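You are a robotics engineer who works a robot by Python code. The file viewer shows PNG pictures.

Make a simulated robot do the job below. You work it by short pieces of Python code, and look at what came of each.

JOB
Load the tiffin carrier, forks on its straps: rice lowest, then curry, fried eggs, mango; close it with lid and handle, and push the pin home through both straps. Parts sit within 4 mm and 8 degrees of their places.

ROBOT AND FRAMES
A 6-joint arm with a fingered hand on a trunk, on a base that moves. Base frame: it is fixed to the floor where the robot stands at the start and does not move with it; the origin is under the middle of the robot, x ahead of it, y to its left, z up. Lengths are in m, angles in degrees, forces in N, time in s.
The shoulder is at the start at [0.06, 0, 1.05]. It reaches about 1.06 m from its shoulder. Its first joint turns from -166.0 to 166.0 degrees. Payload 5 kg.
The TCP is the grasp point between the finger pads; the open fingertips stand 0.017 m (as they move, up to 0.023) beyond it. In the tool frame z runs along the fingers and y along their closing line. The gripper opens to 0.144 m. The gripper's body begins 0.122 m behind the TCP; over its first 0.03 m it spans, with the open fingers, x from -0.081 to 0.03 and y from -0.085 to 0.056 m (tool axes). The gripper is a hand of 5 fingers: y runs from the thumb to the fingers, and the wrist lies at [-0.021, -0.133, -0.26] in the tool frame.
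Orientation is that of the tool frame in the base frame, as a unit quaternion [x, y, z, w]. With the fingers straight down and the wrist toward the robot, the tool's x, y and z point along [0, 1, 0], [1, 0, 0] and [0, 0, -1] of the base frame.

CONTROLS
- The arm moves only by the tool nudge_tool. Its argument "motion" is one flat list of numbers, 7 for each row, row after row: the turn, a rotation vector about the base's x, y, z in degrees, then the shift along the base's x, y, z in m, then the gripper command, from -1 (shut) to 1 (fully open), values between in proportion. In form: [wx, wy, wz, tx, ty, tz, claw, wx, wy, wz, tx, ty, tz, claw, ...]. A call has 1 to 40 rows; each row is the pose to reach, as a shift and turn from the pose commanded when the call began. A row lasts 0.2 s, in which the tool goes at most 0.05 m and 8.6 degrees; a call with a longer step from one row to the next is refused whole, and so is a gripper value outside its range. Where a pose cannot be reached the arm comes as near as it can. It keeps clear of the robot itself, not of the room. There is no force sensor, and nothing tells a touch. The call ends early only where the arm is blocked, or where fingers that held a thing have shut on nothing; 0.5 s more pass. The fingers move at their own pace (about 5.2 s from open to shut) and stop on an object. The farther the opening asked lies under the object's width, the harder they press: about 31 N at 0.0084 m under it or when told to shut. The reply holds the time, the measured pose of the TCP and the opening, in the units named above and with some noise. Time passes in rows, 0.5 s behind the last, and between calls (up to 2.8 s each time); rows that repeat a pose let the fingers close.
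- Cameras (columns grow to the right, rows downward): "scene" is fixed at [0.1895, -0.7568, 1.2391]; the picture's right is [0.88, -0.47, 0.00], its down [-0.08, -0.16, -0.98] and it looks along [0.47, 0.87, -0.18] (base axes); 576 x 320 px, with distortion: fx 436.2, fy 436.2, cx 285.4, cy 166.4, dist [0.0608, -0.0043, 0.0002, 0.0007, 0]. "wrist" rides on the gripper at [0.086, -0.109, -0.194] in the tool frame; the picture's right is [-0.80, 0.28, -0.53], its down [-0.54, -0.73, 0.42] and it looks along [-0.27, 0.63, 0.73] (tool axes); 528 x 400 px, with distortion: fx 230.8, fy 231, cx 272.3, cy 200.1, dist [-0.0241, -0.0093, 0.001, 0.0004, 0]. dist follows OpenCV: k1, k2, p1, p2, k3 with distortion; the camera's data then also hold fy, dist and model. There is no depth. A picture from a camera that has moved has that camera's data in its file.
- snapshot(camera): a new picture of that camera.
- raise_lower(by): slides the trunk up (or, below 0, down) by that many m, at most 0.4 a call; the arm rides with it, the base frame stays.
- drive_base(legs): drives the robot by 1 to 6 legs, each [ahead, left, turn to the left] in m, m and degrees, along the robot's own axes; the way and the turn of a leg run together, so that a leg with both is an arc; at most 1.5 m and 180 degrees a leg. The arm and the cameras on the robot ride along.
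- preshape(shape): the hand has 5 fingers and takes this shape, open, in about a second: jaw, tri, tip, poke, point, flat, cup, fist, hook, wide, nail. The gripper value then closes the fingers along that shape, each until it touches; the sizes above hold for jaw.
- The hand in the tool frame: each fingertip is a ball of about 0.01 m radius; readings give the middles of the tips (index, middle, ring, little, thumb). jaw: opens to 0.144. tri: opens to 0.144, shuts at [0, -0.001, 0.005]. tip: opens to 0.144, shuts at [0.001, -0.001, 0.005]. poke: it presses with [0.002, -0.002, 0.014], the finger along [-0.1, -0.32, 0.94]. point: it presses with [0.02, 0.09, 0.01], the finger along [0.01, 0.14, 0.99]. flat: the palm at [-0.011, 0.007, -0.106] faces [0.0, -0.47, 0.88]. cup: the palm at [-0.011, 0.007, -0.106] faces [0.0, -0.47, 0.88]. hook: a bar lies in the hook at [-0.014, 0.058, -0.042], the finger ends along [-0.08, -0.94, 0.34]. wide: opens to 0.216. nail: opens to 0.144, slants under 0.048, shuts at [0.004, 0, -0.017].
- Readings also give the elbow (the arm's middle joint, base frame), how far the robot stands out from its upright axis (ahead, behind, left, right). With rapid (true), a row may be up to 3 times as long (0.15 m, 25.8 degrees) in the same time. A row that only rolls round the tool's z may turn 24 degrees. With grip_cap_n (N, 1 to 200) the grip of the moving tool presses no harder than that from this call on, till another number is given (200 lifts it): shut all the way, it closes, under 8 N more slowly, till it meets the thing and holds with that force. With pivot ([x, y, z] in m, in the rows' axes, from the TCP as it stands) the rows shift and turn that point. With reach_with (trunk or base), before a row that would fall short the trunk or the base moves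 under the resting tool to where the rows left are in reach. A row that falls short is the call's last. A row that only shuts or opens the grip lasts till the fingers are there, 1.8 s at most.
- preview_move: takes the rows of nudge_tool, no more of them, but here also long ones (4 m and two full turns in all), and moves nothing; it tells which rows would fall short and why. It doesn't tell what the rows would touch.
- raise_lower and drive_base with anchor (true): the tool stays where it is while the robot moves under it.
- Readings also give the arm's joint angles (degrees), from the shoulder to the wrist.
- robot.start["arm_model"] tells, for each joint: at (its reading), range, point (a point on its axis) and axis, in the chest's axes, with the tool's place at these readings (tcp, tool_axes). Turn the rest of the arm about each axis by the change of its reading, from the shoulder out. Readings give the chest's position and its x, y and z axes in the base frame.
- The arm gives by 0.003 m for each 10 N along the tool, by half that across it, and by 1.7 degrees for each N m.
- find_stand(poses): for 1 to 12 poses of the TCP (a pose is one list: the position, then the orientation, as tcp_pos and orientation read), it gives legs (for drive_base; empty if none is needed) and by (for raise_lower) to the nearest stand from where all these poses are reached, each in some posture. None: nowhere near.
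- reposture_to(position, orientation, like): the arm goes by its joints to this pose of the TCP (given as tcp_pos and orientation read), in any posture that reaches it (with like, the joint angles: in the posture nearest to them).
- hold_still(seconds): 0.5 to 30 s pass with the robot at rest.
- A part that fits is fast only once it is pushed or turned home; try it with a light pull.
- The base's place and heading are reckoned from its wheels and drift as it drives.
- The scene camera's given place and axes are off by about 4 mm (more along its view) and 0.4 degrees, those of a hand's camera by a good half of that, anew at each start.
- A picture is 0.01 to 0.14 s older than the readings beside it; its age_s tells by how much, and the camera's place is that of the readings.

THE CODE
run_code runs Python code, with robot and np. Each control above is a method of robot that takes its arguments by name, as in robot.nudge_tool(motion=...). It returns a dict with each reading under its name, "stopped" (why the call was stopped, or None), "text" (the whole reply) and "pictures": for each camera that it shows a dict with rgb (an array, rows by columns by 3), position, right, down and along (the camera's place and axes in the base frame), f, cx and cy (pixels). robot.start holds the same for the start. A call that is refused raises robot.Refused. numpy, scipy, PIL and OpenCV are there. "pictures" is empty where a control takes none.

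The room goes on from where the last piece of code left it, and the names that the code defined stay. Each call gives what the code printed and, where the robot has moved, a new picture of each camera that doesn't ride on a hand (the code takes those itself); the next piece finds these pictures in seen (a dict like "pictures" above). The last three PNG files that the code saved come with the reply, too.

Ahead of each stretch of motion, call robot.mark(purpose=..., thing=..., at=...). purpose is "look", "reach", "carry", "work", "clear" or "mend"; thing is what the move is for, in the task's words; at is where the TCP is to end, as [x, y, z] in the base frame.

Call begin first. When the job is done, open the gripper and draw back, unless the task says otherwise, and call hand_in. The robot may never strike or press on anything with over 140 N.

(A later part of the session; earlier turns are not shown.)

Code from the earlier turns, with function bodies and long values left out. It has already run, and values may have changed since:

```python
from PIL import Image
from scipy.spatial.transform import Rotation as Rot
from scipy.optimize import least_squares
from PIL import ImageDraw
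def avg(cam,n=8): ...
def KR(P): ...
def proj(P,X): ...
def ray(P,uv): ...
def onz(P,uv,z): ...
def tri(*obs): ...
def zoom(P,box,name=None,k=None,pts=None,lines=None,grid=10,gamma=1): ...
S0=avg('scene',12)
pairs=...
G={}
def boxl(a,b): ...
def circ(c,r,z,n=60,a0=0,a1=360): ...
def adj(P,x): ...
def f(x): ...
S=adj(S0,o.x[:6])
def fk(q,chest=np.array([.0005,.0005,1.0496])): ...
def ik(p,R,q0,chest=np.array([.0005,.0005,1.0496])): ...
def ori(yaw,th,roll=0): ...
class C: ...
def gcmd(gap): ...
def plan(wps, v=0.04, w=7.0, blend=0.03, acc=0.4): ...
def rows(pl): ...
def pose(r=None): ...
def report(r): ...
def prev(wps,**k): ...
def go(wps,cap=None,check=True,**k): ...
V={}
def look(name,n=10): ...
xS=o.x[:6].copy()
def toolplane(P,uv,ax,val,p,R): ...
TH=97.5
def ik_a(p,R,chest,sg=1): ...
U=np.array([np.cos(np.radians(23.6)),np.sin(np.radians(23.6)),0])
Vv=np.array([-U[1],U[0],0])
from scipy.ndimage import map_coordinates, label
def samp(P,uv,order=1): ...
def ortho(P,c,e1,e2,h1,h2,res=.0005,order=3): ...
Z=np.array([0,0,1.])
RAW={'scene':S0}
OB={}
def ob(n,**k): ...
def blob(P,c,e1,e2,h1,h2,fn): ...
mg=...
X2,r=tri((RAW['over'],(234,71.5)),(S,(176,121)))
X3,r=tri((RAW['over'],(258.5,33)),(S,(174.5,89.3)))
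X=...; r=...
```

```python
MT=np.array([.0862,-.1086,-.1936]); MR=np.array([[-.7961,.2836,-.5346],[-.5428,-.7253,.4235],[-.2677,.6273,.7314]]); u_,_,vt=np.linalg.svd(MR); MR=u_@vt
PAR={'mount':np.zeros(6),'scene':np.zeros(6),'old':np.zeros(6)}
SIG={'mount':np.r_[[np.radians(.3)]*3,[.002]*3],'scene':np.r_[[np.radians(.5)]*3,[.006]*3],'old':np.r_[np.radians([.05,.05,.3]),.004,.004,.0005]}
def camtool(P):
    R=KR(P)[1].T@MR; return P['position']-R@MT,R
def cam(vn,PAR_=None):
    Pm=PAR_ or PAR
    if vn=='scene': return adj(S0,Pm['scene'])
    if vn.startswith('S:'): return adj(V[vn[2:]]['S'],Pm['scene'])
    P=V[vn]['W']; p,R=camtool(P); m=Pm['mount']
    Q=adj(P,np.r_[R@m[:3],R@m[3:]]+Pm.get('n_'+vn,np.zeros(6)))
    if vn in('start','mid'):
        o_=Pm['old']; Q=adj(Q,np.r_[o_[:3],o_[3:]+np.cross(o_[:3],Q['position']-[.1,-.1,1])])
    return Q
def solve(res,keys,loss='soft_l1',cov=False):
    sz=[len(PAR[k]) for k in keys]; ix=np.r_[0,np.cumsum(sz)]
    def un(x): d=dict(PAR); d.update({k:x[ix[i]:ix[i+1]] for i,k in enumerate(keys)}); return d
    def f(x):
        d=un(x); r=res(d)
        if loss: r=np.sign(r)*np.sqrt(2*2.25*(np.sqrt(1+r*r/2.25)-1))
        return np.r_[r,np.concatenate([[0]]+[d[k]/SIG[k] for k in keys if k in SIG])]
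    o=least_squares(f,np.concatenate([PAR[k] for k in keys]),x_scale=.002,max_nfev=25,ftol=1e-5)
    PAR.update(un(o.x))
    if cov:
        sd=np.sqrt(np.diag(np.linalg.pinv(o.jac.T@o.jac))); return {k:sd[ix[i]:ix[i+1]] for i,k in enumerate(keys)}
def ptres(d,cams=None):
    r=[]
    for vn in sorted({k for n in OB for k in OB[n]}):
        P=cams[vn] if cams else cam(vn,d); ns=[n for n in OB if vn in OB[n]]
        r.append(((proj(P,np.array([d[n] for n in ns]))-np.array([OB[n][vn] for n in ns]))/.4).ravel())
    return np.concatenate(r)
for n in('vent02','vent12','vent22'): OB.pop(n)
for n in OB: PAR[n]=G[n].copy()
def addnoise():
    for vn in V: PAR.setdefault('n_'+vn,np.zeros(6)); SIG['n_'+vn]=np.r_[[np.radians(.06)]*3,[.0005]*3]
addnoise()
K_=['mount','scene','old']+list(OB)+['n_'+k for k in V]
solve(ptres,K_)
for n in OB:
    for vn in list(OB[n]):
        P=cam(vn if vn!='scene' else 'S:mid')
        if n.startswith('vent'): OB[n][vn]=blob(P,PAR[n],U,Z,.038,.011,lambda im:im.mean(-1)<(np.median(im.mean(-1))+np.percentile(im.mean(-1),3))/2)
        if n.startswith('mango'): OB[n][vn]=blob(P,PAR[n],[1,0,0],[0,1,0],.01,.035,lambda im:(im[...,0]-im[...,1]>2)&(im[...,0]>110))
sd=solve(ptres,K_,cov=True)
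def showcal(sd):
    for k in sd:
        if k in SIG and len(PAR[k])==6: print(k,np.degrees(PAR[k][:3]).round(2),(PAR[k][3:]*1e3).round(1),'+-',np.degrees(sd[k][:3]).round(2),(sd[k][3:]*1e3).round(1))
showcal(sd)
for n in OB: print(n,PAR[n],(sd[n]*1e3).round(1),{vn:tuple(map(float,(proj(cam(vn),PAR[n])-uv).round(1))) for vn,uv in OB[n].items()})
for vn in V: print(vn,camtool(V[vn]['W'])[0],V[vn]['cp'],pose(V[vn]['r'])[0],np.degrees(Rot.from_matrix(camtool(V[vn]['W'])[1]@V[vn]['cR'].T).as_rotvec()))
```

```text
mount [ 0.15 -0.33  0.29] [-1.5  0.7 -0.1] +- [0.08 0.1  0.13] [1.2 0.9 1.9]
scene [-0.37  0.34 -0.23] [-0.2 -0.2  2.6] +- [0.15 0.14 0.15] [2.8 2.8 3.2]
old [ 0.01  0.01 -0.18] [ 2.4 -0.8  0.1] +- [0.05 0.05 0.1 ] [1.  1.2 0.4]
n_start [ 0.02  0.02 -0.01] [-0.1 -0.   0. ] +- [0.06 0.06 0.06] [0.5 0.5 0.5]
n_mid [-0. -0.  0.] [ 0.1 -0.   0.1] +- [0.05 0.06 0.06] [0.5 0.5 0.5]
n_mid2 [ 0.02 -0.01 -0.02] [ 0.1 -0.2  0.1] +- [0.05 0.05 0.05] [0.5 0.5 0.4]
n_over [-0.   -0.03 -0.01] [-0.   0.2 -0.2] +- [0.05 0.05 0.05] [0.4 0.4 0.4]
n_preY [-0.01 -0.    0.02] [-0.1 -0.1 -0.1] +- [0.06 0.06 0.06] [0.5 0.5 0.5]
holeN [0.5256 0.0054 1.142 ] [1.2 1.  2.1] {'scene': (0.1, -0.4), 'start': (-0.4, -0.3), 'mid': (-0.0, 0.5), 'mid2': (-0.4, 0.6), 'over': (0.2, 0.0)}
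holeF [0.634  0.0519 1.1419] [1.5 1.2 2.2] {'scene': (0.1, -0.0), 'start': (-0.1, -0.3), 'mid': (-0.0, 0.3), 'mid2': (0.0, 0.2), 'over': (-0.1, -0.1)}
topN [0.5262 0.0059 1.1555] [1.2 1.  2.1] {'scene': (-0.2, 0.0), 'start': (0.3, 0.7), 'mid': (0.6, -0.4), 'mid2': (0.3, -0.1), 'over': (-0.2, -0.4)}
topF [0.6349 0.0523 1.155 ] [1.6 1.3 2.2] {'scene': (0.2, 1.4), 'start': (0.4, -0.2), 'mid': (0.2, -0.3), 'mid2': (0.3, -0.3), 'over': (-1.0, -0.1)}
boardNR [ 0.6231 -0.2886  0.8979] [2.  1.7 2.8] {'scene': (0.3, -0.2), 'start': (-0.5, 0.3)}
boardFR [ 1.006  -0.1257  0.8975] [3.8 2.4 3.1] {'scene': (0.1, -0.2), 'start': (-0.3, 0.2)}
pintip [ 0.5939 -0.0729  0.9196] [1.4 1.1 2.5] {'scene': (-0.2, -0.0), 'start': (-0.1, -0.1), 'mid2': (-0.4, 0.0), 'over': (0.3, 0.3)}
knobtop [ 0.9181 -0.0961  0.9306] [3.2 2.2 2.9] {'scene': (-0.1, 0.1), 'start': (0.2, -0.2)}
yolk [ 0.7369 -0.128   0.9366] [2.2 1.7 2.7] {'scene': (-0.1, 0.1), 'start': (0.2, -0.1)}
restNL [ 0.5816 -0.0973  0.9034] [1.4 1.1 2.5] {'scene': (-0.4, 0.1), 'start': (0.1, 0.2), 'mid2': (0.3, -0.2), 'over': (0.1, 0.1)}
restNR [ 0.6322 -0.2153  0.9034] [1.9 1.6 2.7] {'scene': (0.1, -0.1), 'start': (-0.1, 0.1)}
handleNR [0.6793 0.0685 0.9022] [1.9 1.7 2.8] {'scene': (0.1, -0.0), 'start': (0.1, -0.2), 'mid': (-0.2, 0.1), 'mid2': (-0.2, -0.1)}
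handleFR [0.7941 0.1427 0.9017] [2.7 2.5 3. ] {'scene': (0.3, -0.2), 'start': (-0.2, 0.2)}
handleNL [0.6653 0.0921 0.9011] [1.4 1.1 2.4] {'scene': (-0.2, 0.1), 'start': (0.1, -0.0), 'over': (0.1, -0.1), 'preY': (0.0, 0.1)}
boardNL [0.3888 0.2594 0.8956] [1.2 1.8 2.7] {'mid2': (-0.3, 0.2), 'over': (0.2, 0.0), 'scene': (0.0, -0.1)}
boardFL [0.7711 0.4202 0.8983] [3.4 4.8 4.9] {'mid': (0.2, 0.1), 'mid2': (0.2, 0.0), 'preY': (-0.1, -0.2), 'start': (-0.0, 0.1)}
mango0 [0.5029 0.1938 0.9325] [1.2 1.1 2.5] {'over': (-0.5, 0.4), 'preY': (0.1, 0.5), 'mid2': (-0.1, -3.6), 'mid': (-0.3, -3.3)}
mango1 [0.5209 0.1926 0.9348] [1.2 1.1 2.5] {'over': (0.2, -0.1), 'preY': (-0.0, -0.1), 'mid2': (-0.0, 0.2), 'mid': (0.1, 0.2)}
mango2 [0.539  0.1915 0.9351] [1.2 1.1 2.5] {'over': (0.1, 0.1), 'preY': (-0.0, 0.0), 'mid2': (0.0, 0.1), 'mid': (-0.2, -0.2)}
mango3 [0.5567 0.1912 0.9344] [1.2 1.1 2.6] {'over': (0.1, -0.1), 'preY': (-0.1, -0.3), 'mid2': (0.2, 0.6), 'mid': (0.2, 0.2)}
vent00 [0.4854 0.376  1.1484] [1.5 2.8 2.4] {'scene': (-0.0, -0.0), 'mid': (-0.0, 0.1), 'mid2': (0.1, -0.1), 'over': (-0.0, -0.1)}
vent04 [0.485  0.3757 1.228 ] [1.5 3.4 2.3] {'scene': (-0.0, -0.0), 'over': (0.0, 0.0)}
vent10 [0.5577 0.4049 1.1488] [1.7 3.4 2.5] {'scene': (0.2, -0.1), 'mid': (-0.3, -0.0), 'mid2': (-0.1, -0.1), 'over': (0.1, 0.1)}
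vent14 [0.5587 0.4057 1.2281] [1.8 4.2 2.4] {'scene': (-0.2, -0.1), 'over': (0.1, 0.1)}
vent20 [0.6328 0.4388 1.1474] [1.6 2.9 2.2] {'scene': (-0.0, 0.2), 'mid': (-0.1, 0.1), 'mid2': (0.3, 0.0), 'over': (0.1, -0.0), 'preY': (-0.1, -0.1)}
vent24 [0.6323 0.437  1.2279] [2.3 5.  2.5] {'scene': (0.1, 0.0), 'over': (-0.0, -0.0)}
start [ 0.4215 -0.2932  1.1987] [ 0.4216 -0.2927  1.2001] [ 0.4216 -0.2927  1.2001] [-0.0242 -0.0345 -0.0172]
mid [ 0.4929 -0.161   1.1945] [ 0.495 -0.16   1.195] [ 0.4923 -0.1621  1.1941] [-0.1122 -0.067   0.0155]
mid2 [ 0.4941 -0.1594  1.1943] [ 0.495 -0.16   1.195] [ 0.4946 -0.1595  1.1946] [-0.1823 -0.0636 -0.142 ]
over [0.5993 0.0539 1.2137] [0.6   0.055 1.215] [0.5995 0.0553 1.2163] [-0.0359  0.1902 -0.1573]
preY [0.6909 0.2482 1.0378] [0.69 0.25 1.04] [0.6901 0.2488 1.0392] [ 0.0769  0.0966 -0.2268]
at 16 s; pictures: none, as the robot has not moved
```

```python
OB.pop('mango0')
def cdist(P,curve,uvs):
    c=proj(P,curve); uvs=np.array(uvs,float); i=np.argmin(((c[None,1:-1]-uvs[:,None])**2).sum(-1),1)+1
    t=c[i+1]-c[i-1]; t/=np.linalg.norm(t,axis=1)[:,None]; d=uvs-c[i]; return d[:,0]*t[:,1]-d[:,1]*t[:,0]
RIM={('yellow','preY'):[(224,227.3),(210,229.8),(200,236.3),(190,250),(185.3,272),(188.5,292),(200,309.3),(210,317),(224,320.3),(263.6,274),(260,254),(250,238.2),(240,230.8)],
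('yellow','over'):[(247,198.3),(238,202.5),(232.8,216),(236,229),(244,238.7),(255,242.3),(266,237.5),(271,222),(267,210.5),(258,201.3)],
('pink','preY'):[(53,159.7),(20,165.5),(0,176.3),(80,162.8),(100,171.5),(120,190),(130.3,217),(120,246.5),(100,264.8),(80,274.6),(50,280.9),(25,279.3),(0,268)],
('pink','over'):[(175,176.6),(160,181.3),(149.2,198),(155,215.5),(168,225.5),(180,227.7),(194,224),(205.3,204),(198,188.5)],
('yellow','scene'):[(275,189.6),(254.3,195),(296.3,195),(275,200.4)],
('pink','scene'):[(222,201.4),(196.4,209.5),(243.7,207.8),(218,215.2)],
('green','scene'):[(367,203.6),(345.3,210),(394.7,212),(372,218.3)],
('blue','scene'):[(380,228.4),(355.5,237),(416.3,242.5),(391,249.9)],
('green','start'):[(157,62.3),(143.5,73),(152,87.5),(175,96.3),(190,86),(180,71.3)],
('blue','start'):[(196,119.4),(182.2,134),(191,150),(210,157.3),(226.5,143),(218,128.3)],
('yellow','start'):[(30,16.9),(3.6,32),(20,49),(43,53.3),(67.7,40),(55,23.8)],
('green','over'):[(252,348),(257,363),(273,372.3)]}
BOT={('yellow','preY'):[(171.2,279),(173.5,262),(176,300),(190,315.2),(200,319)],('yellow','over'):[(223.5,224),(228,238),(236,244.8),(245,247)],('pink','over'):[(144.3,208),(150,222.5),(160,231.3),(175,235)],('pink','preY'):[(48,286),(70,283.5),(30,284)],('pink','scene'):[(218,236.8)],('yellow','scene'):[(275,219.7)],('blue','scene'):[(390,276)],('green','start'):[(170,110),(150,103)],('blue','start'):[(202,167.7),(185,161)]}
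BASE={'over':[(159,261.3),(140,268.5),(127,283),(123,305),(130,320.3),(151,328.2),(170,322.3),(184,308),(190,291),(187,278),(175,265.5)],'mid2':[(221,184.3),(208,190.5),(202.7,203),(214,223.5),(228,228.4),(242,222),(247.6,207),(240,191.5)],'start':[(80,118.3),(58,125),(48.2,141),(58,158.5),(90,167.3),(110,160.7),(119.3,145),(110,128.5)],'scene':[(270,235.7),(242.5,247.5),(298.1,247.3)]}
for n in('yellow','pink','green','blue'): PAR[n]=G[n][:2]+[0,-.008]
PAR['tin']=np.array([.055,.95,.898]); PAR['base']=np.array([.58,.029,.06,.903])
def cres(d,cams):
    r=[cdist(cams[vn],circ(d[n],d['tin'][0],d['tin'][1],200,-2,362),uv) for (n,vn),uv in RIM.items()]
    r+=[cdist(cams[vn],circ(d[n],d['tin'][0],d['tin'][2],200,-2,362),uv)*.7 for (n,vn),uv in BOT.items()]
    r+=[cdist(cams[vn],circ(d['base'],d['base'][2],d['base'][3],200,-2,362),uv)*.6 for vn,uv in BASE.items()]
    return np.concatenate(r)/.4
class Cams(dict):
    def __init__(s,d): s.d=d
    def __missing__(s,k): s[k]=cam(k,s.d); return s[k]
def allres(d):
    cams=Cams(d); return np.r_[ptres(d,cams),cres(d,cams)]
def keys_(): return ['mount','scene','old','tin','base','yellow','pink','green','blue']+list(OB)+['n_'+k for k in V if any(k in OB[n] for n in OB)]
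sd=solve(allres,keys_(),cov=True); showcal(sd)
for k in ['tin','base','yellow','pink','green','blue','holeN','holeF','topN','topF','boardNL','boardNR','boardFL','boardFR']: print(k,PAR[k],(sd[k]*1e3).round(1))
print((cres(PAR,Cams(PAR))*.4).round(1))
def oview(P,c,yaw,h1,h2,res=.0003,lines=(),e2=None,step=.01):
    e1=np.array([np.cos(np.radians(yaw)),np.sin(np.radians(yaw)),0]); e2=np.array([e1[1],-e1[0],0]) if e2 is None else np.array(e2,float)
    im,X=ortho(P,c,e1,e2,h1,h2,res); im=Image.fromarray(np.clip(im,0,255).astype(np.uint8)); d=ImageDraw.Draw(im)
    for a in np.arange(-20,21)*step:
        for b in np.arange(-20,21)*step:
            x,y=(a+h1)/res,(b+h2)/res; d.ellipse([x-1,y-1,x+1,y+1],fill=(255,0,0) if abs(a)<1e-9 or abs(b)<1e-9 else (0,255,255))
    for L in lines: d.line([(((p-c)@e1+h1)/res,((p-c)@e2+h2)/res) for p in np.array(L)],fill=(255,0,0))
    return im
def tile(ims,name,cols=2):
    w=max(i.width for i in ims);h=max(i.height for i in ims); T=Image.new('RGB',(w*cols,h*((len(ims)+cols-1)//cols)))
    for k,i in enumerate(ims): T.paste(i,((k%cols)*w,(k//cols)*h))
    T.save(name)
zt=PAR['tin'][1]
tile([oview(cam(vn),np.r_[PAR[n],zt-.005],y,.08,.03,.0002) for n,y in(('yellow',3),('pink',87)) for vn in('preY','over','mid2','start')],'a.png')
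ims=[]
for vn,box in (('start',(185,85,375,145)),('mid2',(250,85,330,145)),('over',(230,70,330,130))):
    p,R=camtool(V[vn]['W']); T=np.array(V[vn]['r']['fingertips'])@R.T+p
    if vn=='start': T=T+PAR['old'][3:]+np.cross(PAR['old'][:3],T-[.1,-.1,1])
    P=cam('S:'+vn); a=np.linspace(0,6.3,30)[:,None]
    ims.append(zoom(P,box,k=6,gamma=.7,lines=[t+.009*(np.cos(a)*P['right']+np.sin(a)*P['down']) for t in T]))
tile(ims,'b.png',1)
P=cam('preY'); p,R=camtool(V['preY']['W']); T=np.array(V['preY']['r']['fingertips'])@R.T+p
zoom(P,(205,165,335,365),'c.png',gamma=.7,lines=[t+.009*(np.cos(a)*P['right']+np.sin(a)*P['down']) for t in T])
```

```text
mount [ 0.15 -0.37  0.31] [-1.2  0.7  0. ] +- [0.07 0.08 0.13] [1.1 0.9 1.9]
scene [-0.49  0.36 -0.2 ] [-0.2 -0.7  4.2] +- [0.1  0.1  0.14] [2.5 2.4 2.7]
old [ 0.01  0.01 -0.11] [ 2.5 -1.3  0.1] +- [0.04 0.04 0.09] [1.  1.1 0.4]
n_start [0.02 0.03 0.  ] [-0.1 -0.   0.1] +- [0.05 0.05 0.05] [0.5 0.5 0.4]
n_mid [-0.01 -0.01 -0.01] [ 0.2 -0.   0.1] +- [0.05 0.05 0.05] [0.5 0.5 0.5]
n_mid2 [ 0.01 -0.02  0.01] [ 0.1 -0.1  0.1] +- [0.05 0.05 0.05] [0.5 0.5 0.4]
n_over [ 0.02 -0.02  0.  ] [ 0.   0.3 -0.1] +- [0.05 0.05 0.05] [0.4 0.4 0.4]
n_preY [-0.01  0.01 -0.02] [-0.2 -0.2 -0.2] +- [0.05 0.06 0.05] [0.5 0.5 0.4]
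tin [0.056  0.9531 0.9036] [0.2 2.2 2.3]
base [0.5797 0.0279 0.0586 0.9054] [1.3 1.1 0.3 2.6]
yellow [0.7019 0.242 ] [1.4 1.2]
pink [0.5304 0.1917] [1.1 1. ]
green [0.8281 0.0084] [1.7 1.4]
blue [ 0.734  -0.1524] [1.6 1.5]
holeN [0.5256 0.0056 1.1419] [1.2 1.  2.1]
holeF [0.6341 0.0523 1.1417] [1.4 1.2 2.1]
topN [0.5262 0.0061 1.1553] [1.1 1.  2.1]
topF [0.6349 0.0525 1.1549] [1.5 1.3 2.2]
boardNL [0.3886 0.2606 0.8943] [1.2 1.7 2.6]
boardNR [ 0.6237 -0.2886  0.8977] [1.9 1.7 2.5]
boardFL [0.7711 0.4202 0.8981] [3.2 4.5 4.5]
boardFR [ 1.0074 -0.1251  0.8967] [3.4 2.3 2.8]
[ 0.  -0.5 -0.5 -0.2  0.4  0.3  0.4 -0.3 -0.2  0.6  0.3 -0.2 -0.3 -0.1  0.1  0.1 -0.2 -0.6 -0.2  0.4  0.1  0.1  0.  -0.3 -0.1  0.3 -0.7 -0.1  1.  -0.1 -0.
  0.2  0.2 -0.2 -0.6  0.3 -0.1  0.7 -0.   0.  -0.   0.3  0.6  0.2  0.9 -0.2  0.3  0.  -0.  -0.6  0.2  0.6  0.2 -0.3  0.   0.  -0.6 -0.5  0.2  0.1 -0.3 -0.4
 -0.  -0.7  0.1  0.  -0.  -0.2  0.4 -0.5 -0.   0.   0.1 -0.1  0.4 -0.3 -0.4 -0.4 -0.4  0.2 -0.  -0.3  0.6 -0.   0.3 -0.1 -0.1  0.3 -0.2 -0.2 -0.1  0.3  0.9
  0.4 -0.3 -0.2 -0.4 -0.2 -0.2 -0.3 -0.   0.2 -0.3  0.2 -0.2 -0.   0.5  0.5  0.2 -0.3  0.1  0.4  0.4 -0.3 -0.1  0.2 -0.   0.2 -0.4 -0.5 -0.3  0.7  0.1 -0.3
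 -0.4  0.2 -0.1 -0.4 -0.2  0.2 -0.1 -0.3 -0.4  0.  -0.1]
at 16 s; pictures: a.png, b.png, c.png
```

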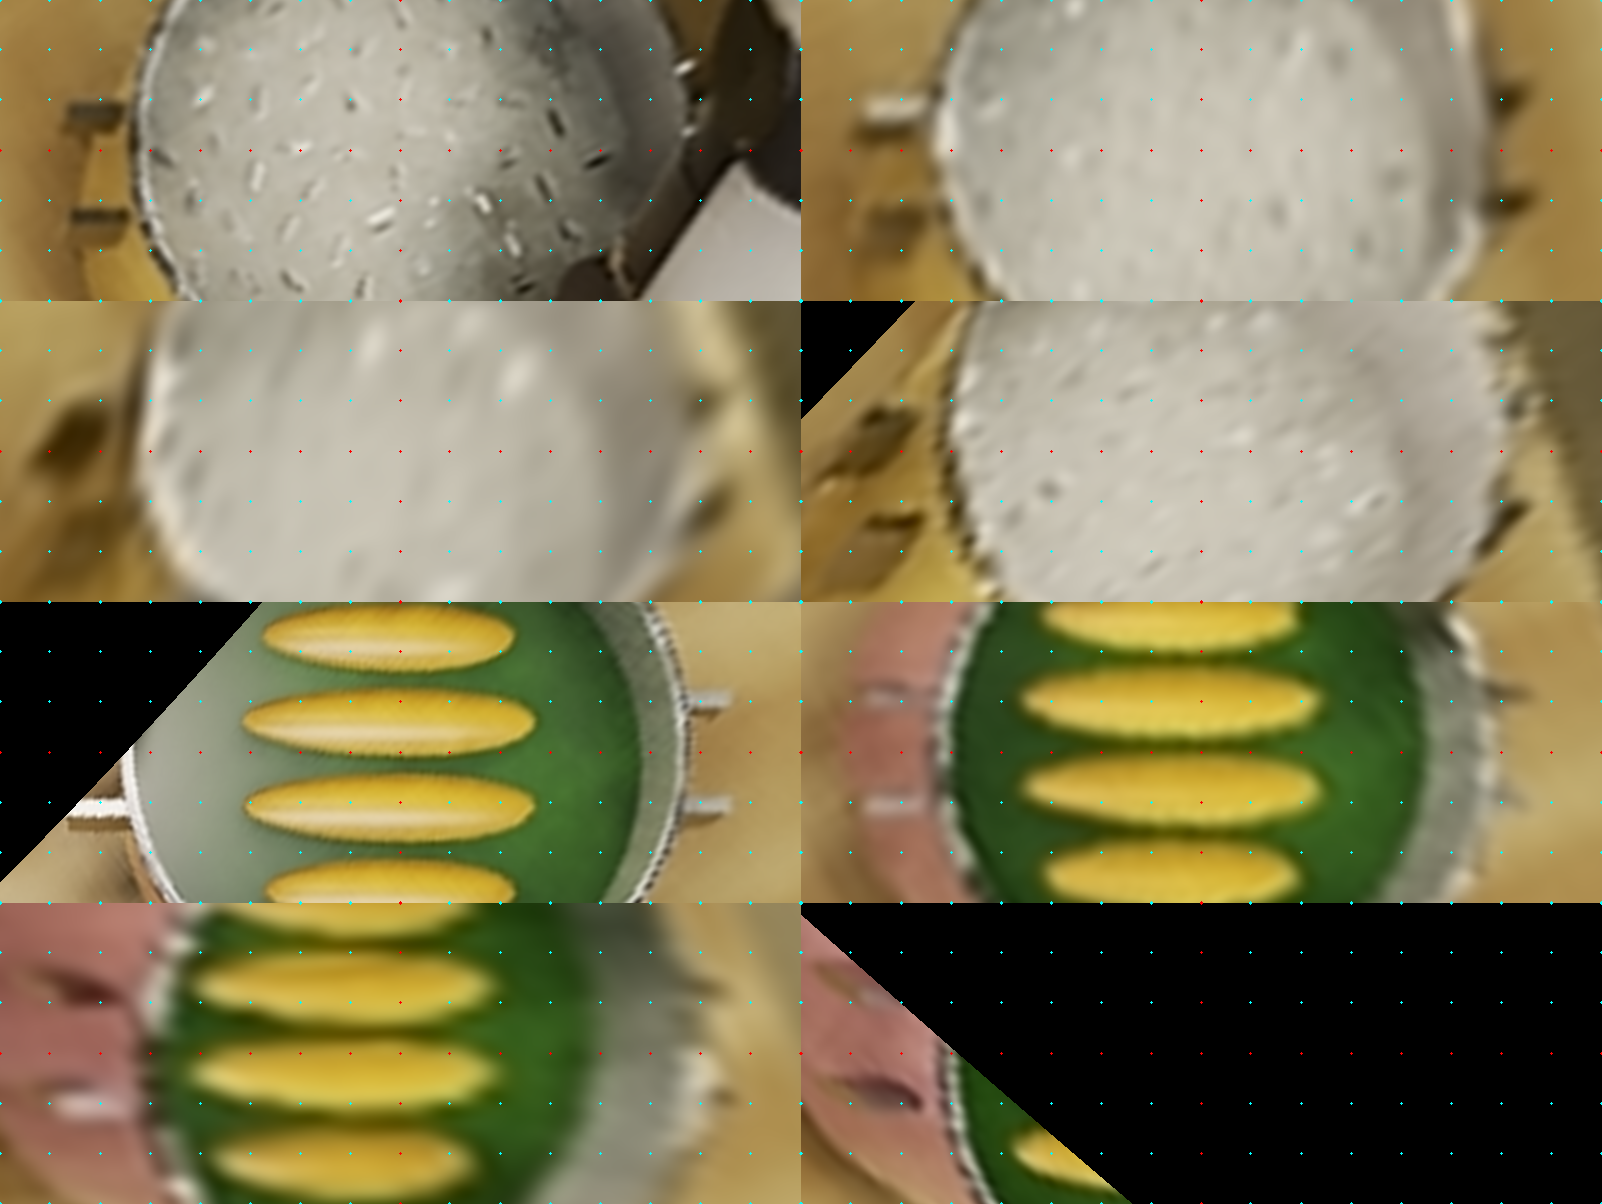

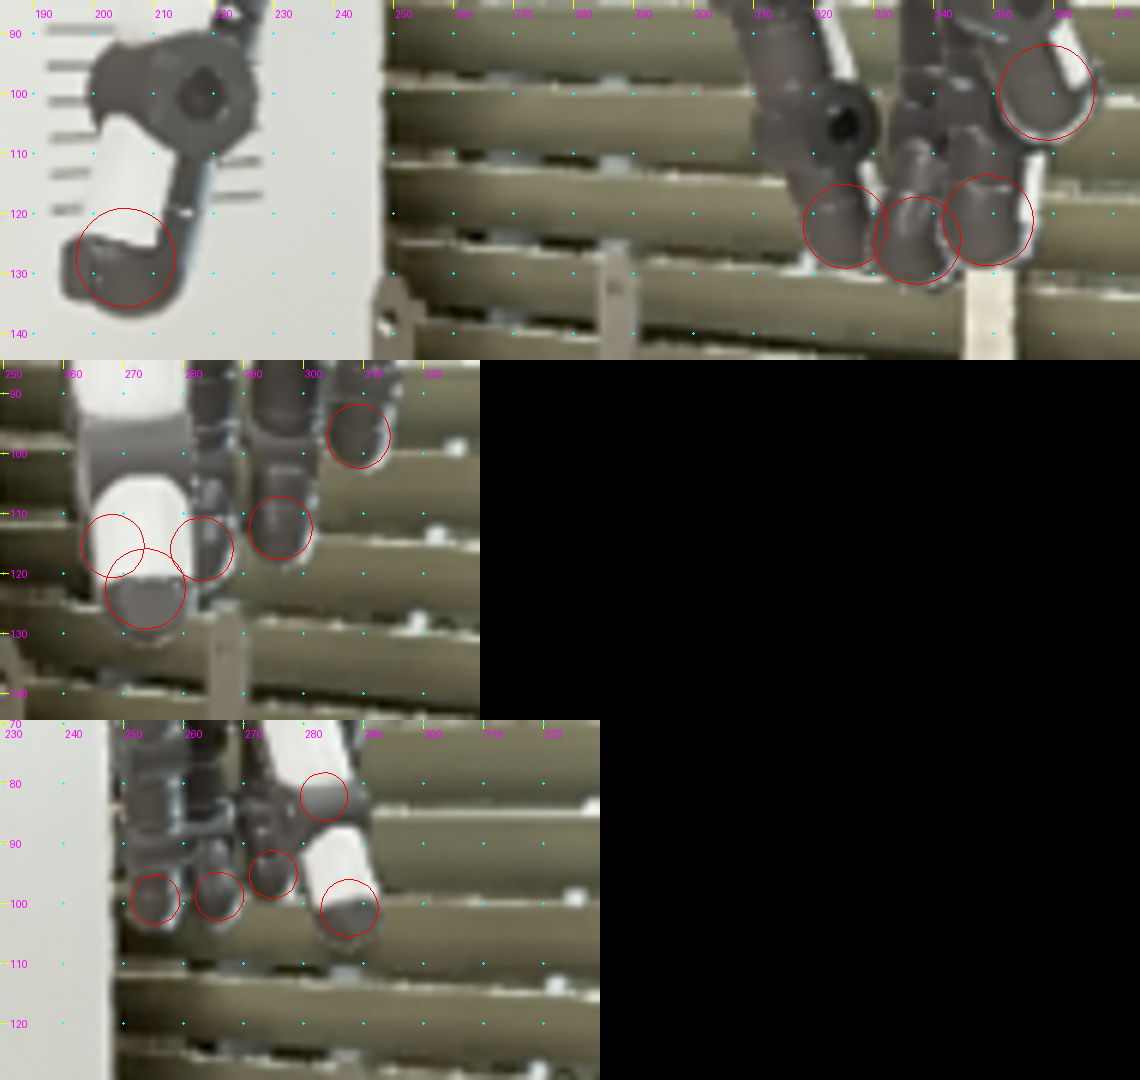

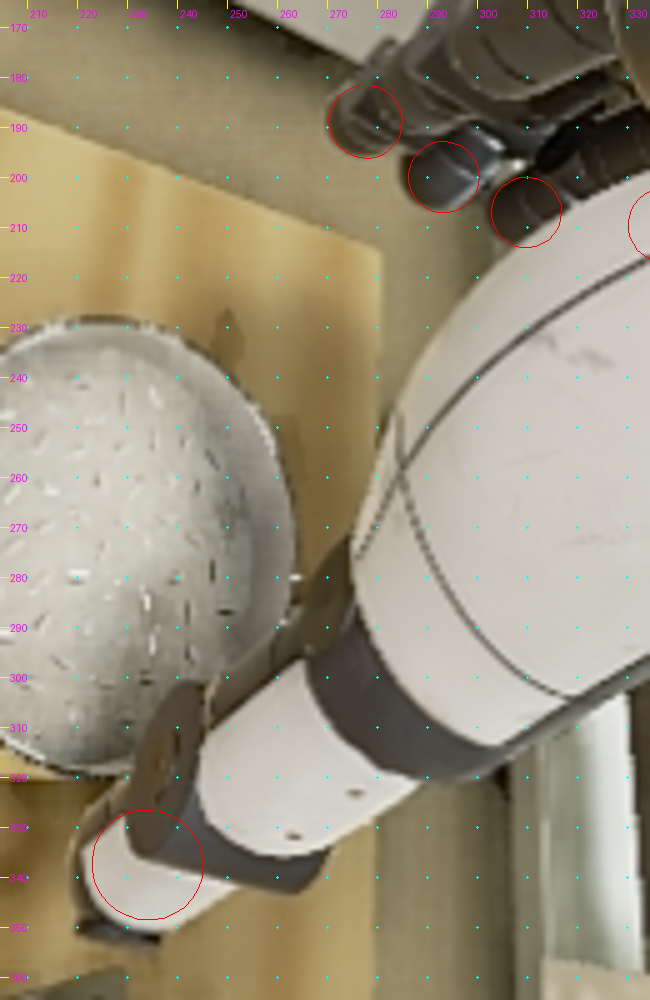

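```python
def dirv(a): return np.array([np.cos(np.radians(a)),np.sin(np.radians(a)),0])
def grip(gap,cap=None,n=1):
    g=gcmd(gap); kw={} if cap is None else {'grip_cap_n':cap}
    r=robot.nudge_tool(motion=[0,0,0,0,0,0,g]*n,**kw); C.g=g; C.last=r; report(r); print(r['fingertips']); return r
pg=np.r_[PAR['yellow'],.942]+.007*dirv(185.6)+[0,.0007,0]
robot.mark(purpose='reach',thing='rice tin',at=pg.tolist())
go([(pg+[0,0,.045],ori(185.6,TH),1),(pg,None,gcmd(.138))],v=.025)
r=grip(.095,cap=20,n=2)
v=look('gY'); addnoise()
zoom(cam('gY'),(150,140,370,380),'a.png',lines=[circ(PAR['yellow'],.056,zt)]); zoom(cam('S:gY'),(200,60,350,260),'b.png',lines=[circ(PAR['yellow'],.056,zt)])
```

```text
t 17.8 tcp [0.6964 0.2412 0.9409] err mm [ 1.5 -0.8 -1.1] deg [-0.01 -0.08 -0.09] gap 0.1353 q [-29.4, 36.8, 0.0, 88.4, 35.3, 49.8, -115.0] chest [0.1129, -0.1873, 1.1467] stopped None
t 19.1 tcp [0.6975 0.2412 0.9411] err mm [ 2.6 -0.8 -0.9] deg [-0.02 -0.08  0.03] gap 0.095 q [-29.4, 36.7, 0.0, 88.6, 35.4, 49.7, -115.0] chest [0.1129, -0.1874, 1.1467] stopped None
[[0.008, 0.0584, 0.0059], [-0.0147, 0.0573, 0.0063], [-0.0385, 0.0589, -0.0001], [-0.0602, 0.0602, -0.0171], [0.0001, -0.059, 0.0042]]
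at 19 s; pictures: scene, a.png, b.png
```

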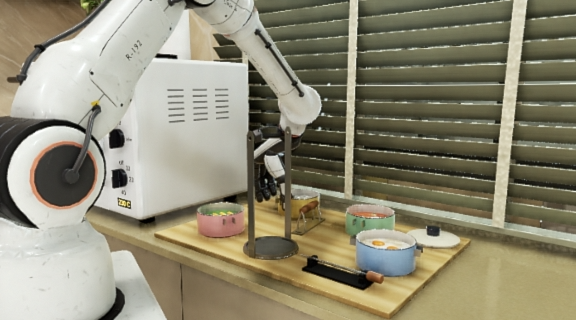

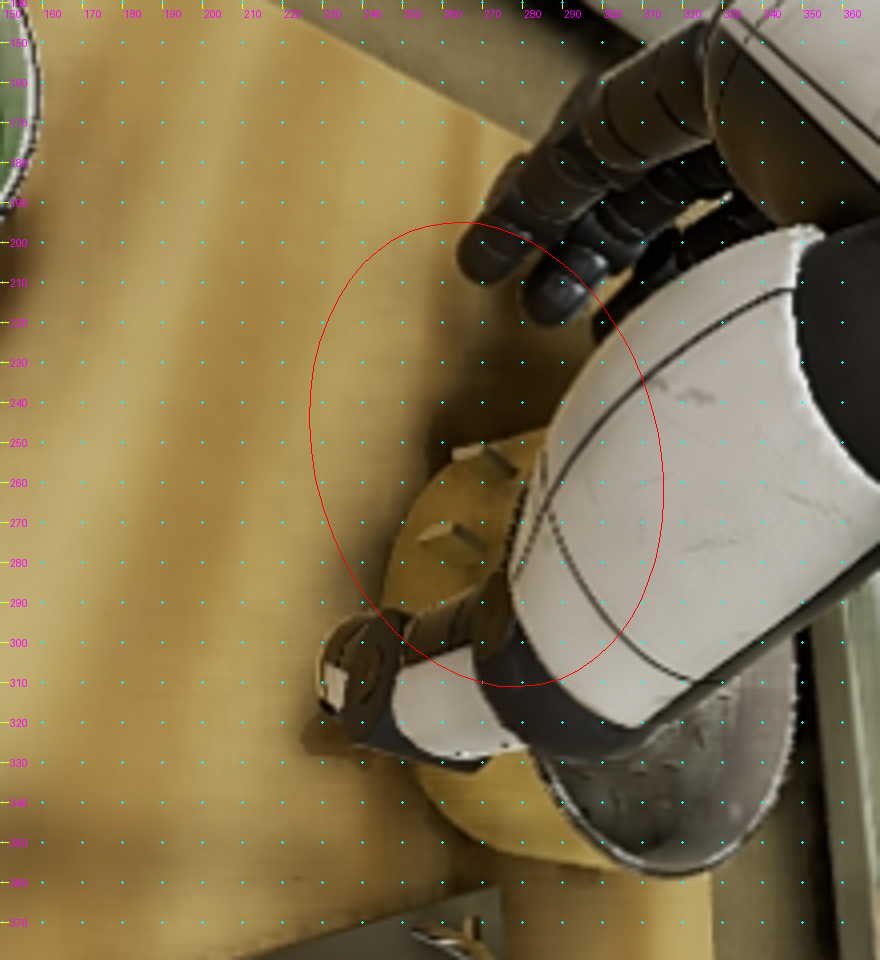

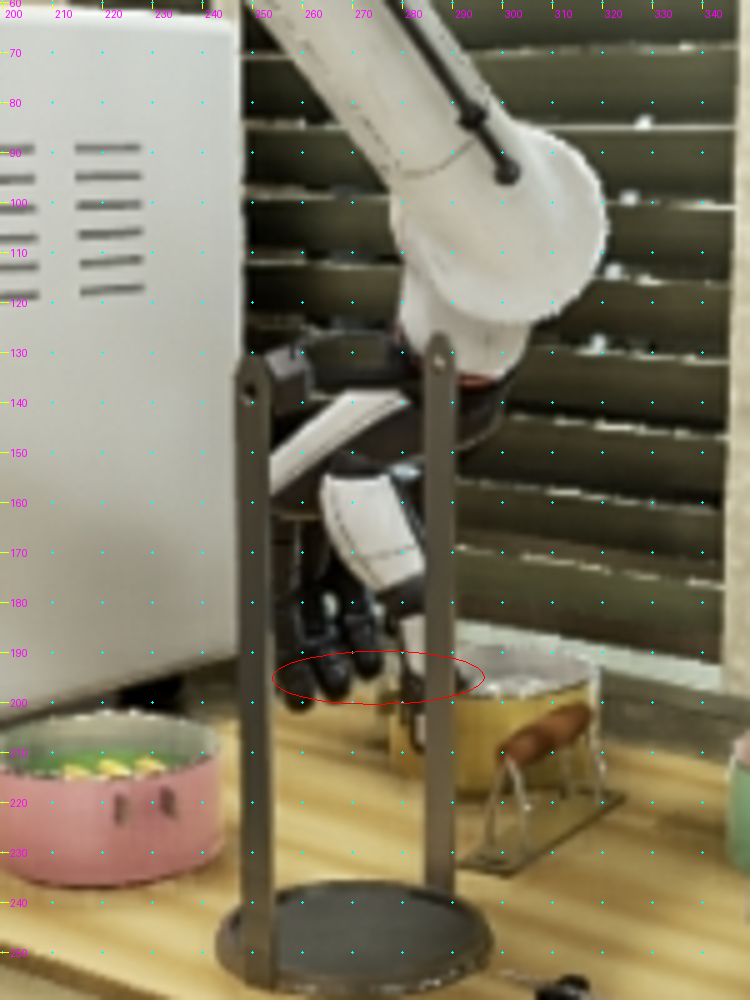

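```python
print(r['text'])
P=cam('gY')
zoom(P,(215,230,365,400),'a.png',gamma=.7)
tile([oview(P,np.array([.75,.22,zt-.005]),0,.12,.12,.0003),oview(cam('preY'),np.array([.75,.22,zt-.005]),0,.12,.12,.0003)],'b.png')
zoom(cam('S:gY'),(245,150,335,240),'c.png',gamma=.6)
```

```text
t: 19.1
tcp_pos: [0.6975, 0.2412, 0.9411]
orientation: [-0.049, 0.997, 0.003, 0.066]
finger_gap: 0.095
shape: jaw
fingertips: [[0.008, 0.0584, 0.0059], [-0.0147, 0.0573, 0.0063], [-0.0385, 0.0589, -0.0001], [-0.0602, 0.0602, -0.0171], [0.0001, -0.059, 0.0042]]
joint angles: [-29.4, 36.7, 0.0, 88.6, 35.4, 49.7, -115.0]
elbow: [0.3833, -0.0701, 1.4075]
joints allow a turn about the tool's z of: [40.0, -60.0]
trunk travel left (down, up): [-0.557, 0.033]
robot x, y, heading: [0.1129, -0.193, -0.2]
stands out: [0.653, 0.319, 0.532, 0.319]
chest position: [0.1129, -0.1874, 1.1467]
chest axes: [[1.0, -0.0017, -0.0012], [0.0017, 1.0, -0.0015], [0.0012, 0.0015, 1.0]]
at 19 s; pictures: a.png, b.png, c.png
```

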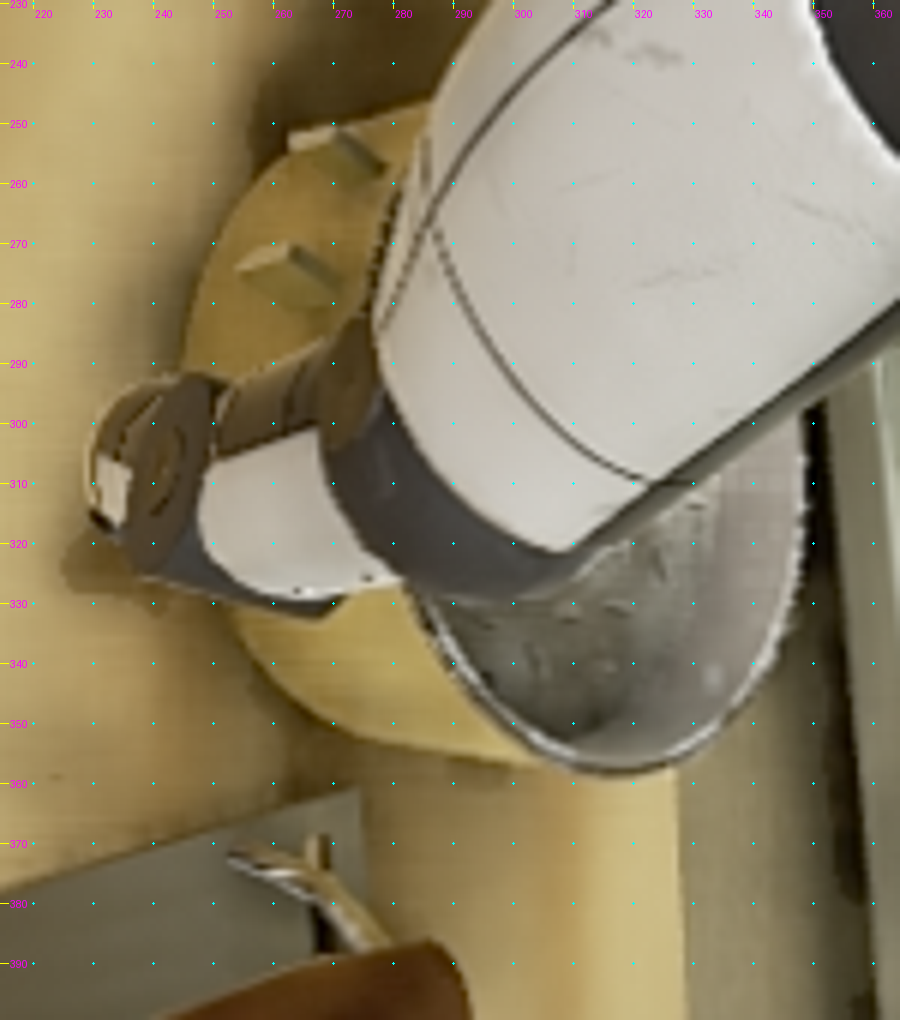

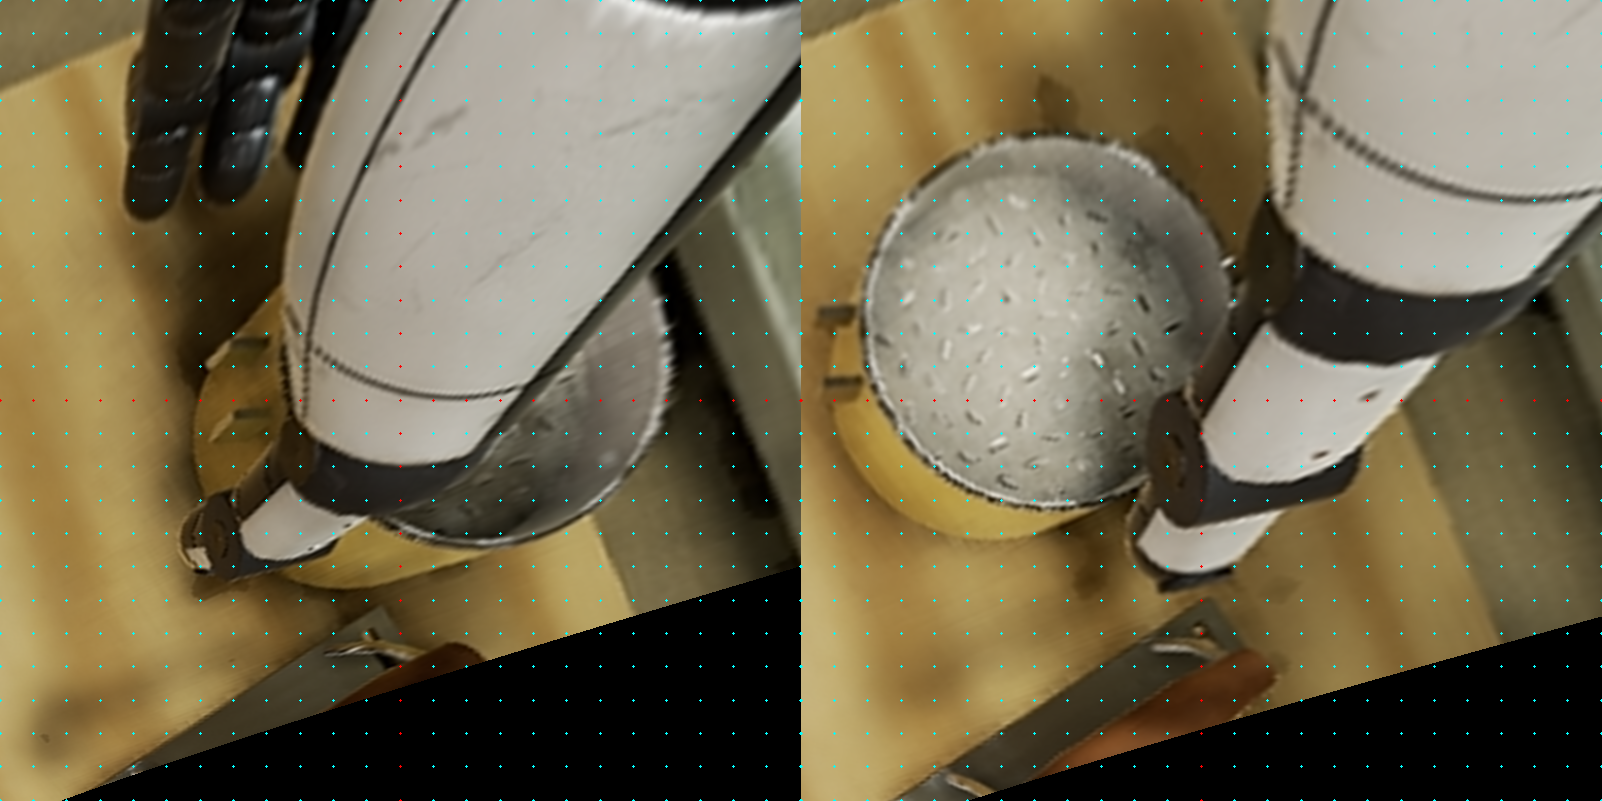

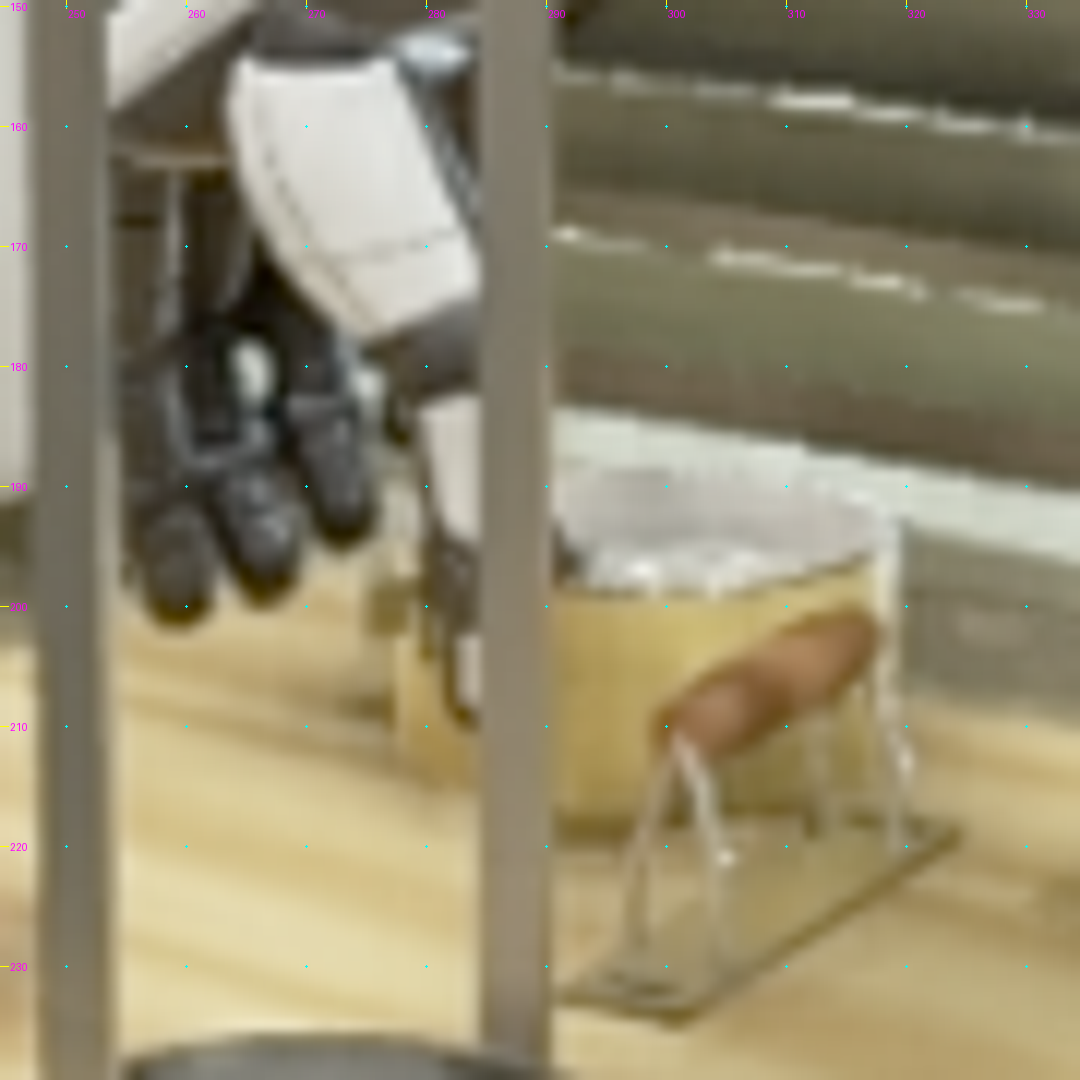

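```python
P=cam('gY')
uv=[(316,358.6),(330,354),(340,343),(346.5,327),(349.3,305),(300,352.5),(290,341),(283,329),(275.8,275),(277.5,264)]
o=least_squares(lambda x:cdist(P,circ(x,.056,zt,300,-2,362),uv),[.775,.231]); print(o.x,o.fun.round(1)); Y2=o.x
print(onz(P,[(274,254.3),(268,274.5)],zt-.005)-np.r_[Y2,0])
hc=(PAR['handleNL']+PAR['handleFR'])/2; hd=PAR['handleFR']-PAR['handleNR']; hy=np.degrees(np.arctan2(hd[1],hd[0])); print(hc,hy,np.linalg.norm(hd),onz(P,(274.5,361),.901),onz(cam('preY'),(229.5,357.5),.901))
def onplane(P,uv,c,n):
    d=ray(P,uv); return P['position']+d*(((np.array(c)-P['position'])@n)/(d@n))[...,None]
for uv in [(301,210),(316,202.8),(308,203),(309.5,209.2)]:
    X=onplane(cam('scene'),uv,hc,dirv(hy+90)); print(X,(X-hc)@dirv(hy))
p,R=camtool(V['gY']['W'])
print('thumb IP',toolplane(P,(241,309),0,.015,p,R),toolplane(P,(237,317),0,.015,p,R))
zoom(cam('S:gY'),(245,150,335,240),'c.png',gamma=.6,lines=[circ(Y2,.056,zt)])
```

```text
[0.7666 0.2302] [-0.4 -0.1 -0.3 -0.6 -1.4 -0.3  0.5  0.4 -0.4 -1.7]
[[-0.0626  0.0073  0.9481]
 [-0.0601 -0.0139  0.9481]]
[0.73   0.1178 0.9007] 32.98447794714711 0.13713239076363834 [0.784 0.168 0.901] [0.7811 0.1665 0.901 ]
[0.6943 0.0947 0.9506] -0.042549042448544315
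[0.7655 0.1409 0.9473] 0.04234337245559806
[0.7261 0.1154 0.9583] -0.0045519426518865255
[0.7335 0.1202 0.9404] 0.004264964917225773
thumb IP [ 0.015  -0.0683 -0.028 ] [ 0.015  -0.0738 -0.026 ]
at 19 s; pictures: c.png
```

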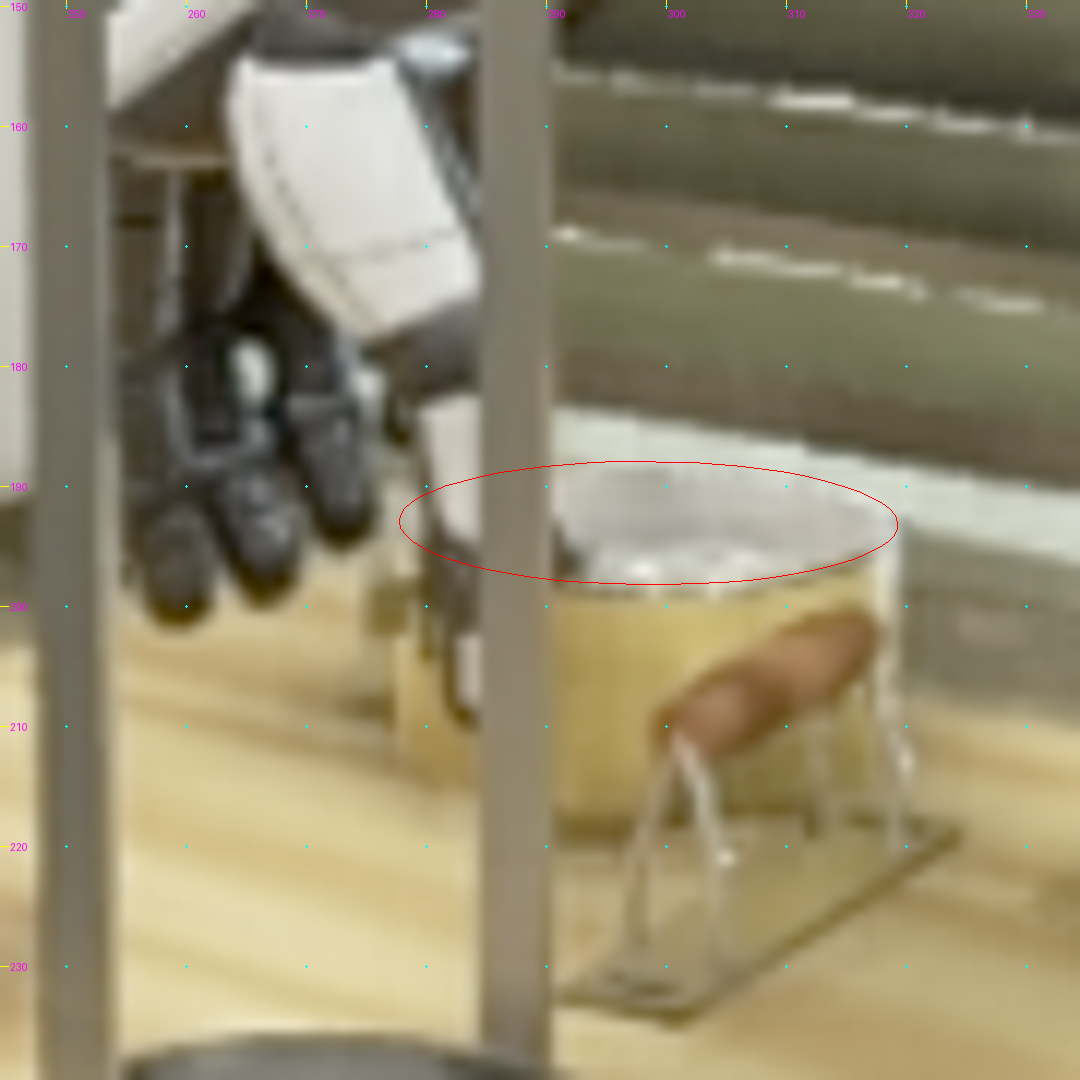

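```python
TH=100
pg=np.r_[Y2,.949]+[-.001,.0007,0]
robot.mark(purpose='mend',thing='rice tin',at=pg.tolist())
go([(C.p+[0,0,.05],None,gcmd(.115)),(pg+[0,0,.045],ori(188.5,TH),gcmd(.13)),(pg+[0,0,.004],None,None)],v=.025,blend=.02)
v=look('gY2'); addnoise()
zoom(cam('gY2'),(180,170,340,360),'a.png',lines=[circ(Y2,.056,zt)],gamma=.7); zoom(cam('S:gY2'),(245,150,335,240),'b.png',lines=[circ(Y2,.056,zt)],gamma=.7)
p,R=camtool(v['W']); print(p,R.T@(np.r_[Y2,zt-.009]-p)); print(C.last['fingertips'])
```

```text
t 21.3 tcp [0.7674 0.2302 0.9522] err mm [ 1.8 -0.7 -0.8] deg [-0.15  0.21 -0.34] gap 0.1302 q [-25.6, 44.0, 0.0, 74.3, 28.8, 58.2, -117.5] chest [0.1131, -0.1874, 1.1467] stopped None
[0.7668 0.2297 0.9521] [0.0015 0.0006 0.0079]
[[0.0077, 0.0748, 0.0063], [-0.0157, 0.0751, 0.0062], [-0.0385, 0.0744, 0.0013], [-0.0604, 0.0753, -0.0243], [-0.0007, -0.0772, 0.0048]]
at 21 s; pictures: scene, a.png, b.png
```

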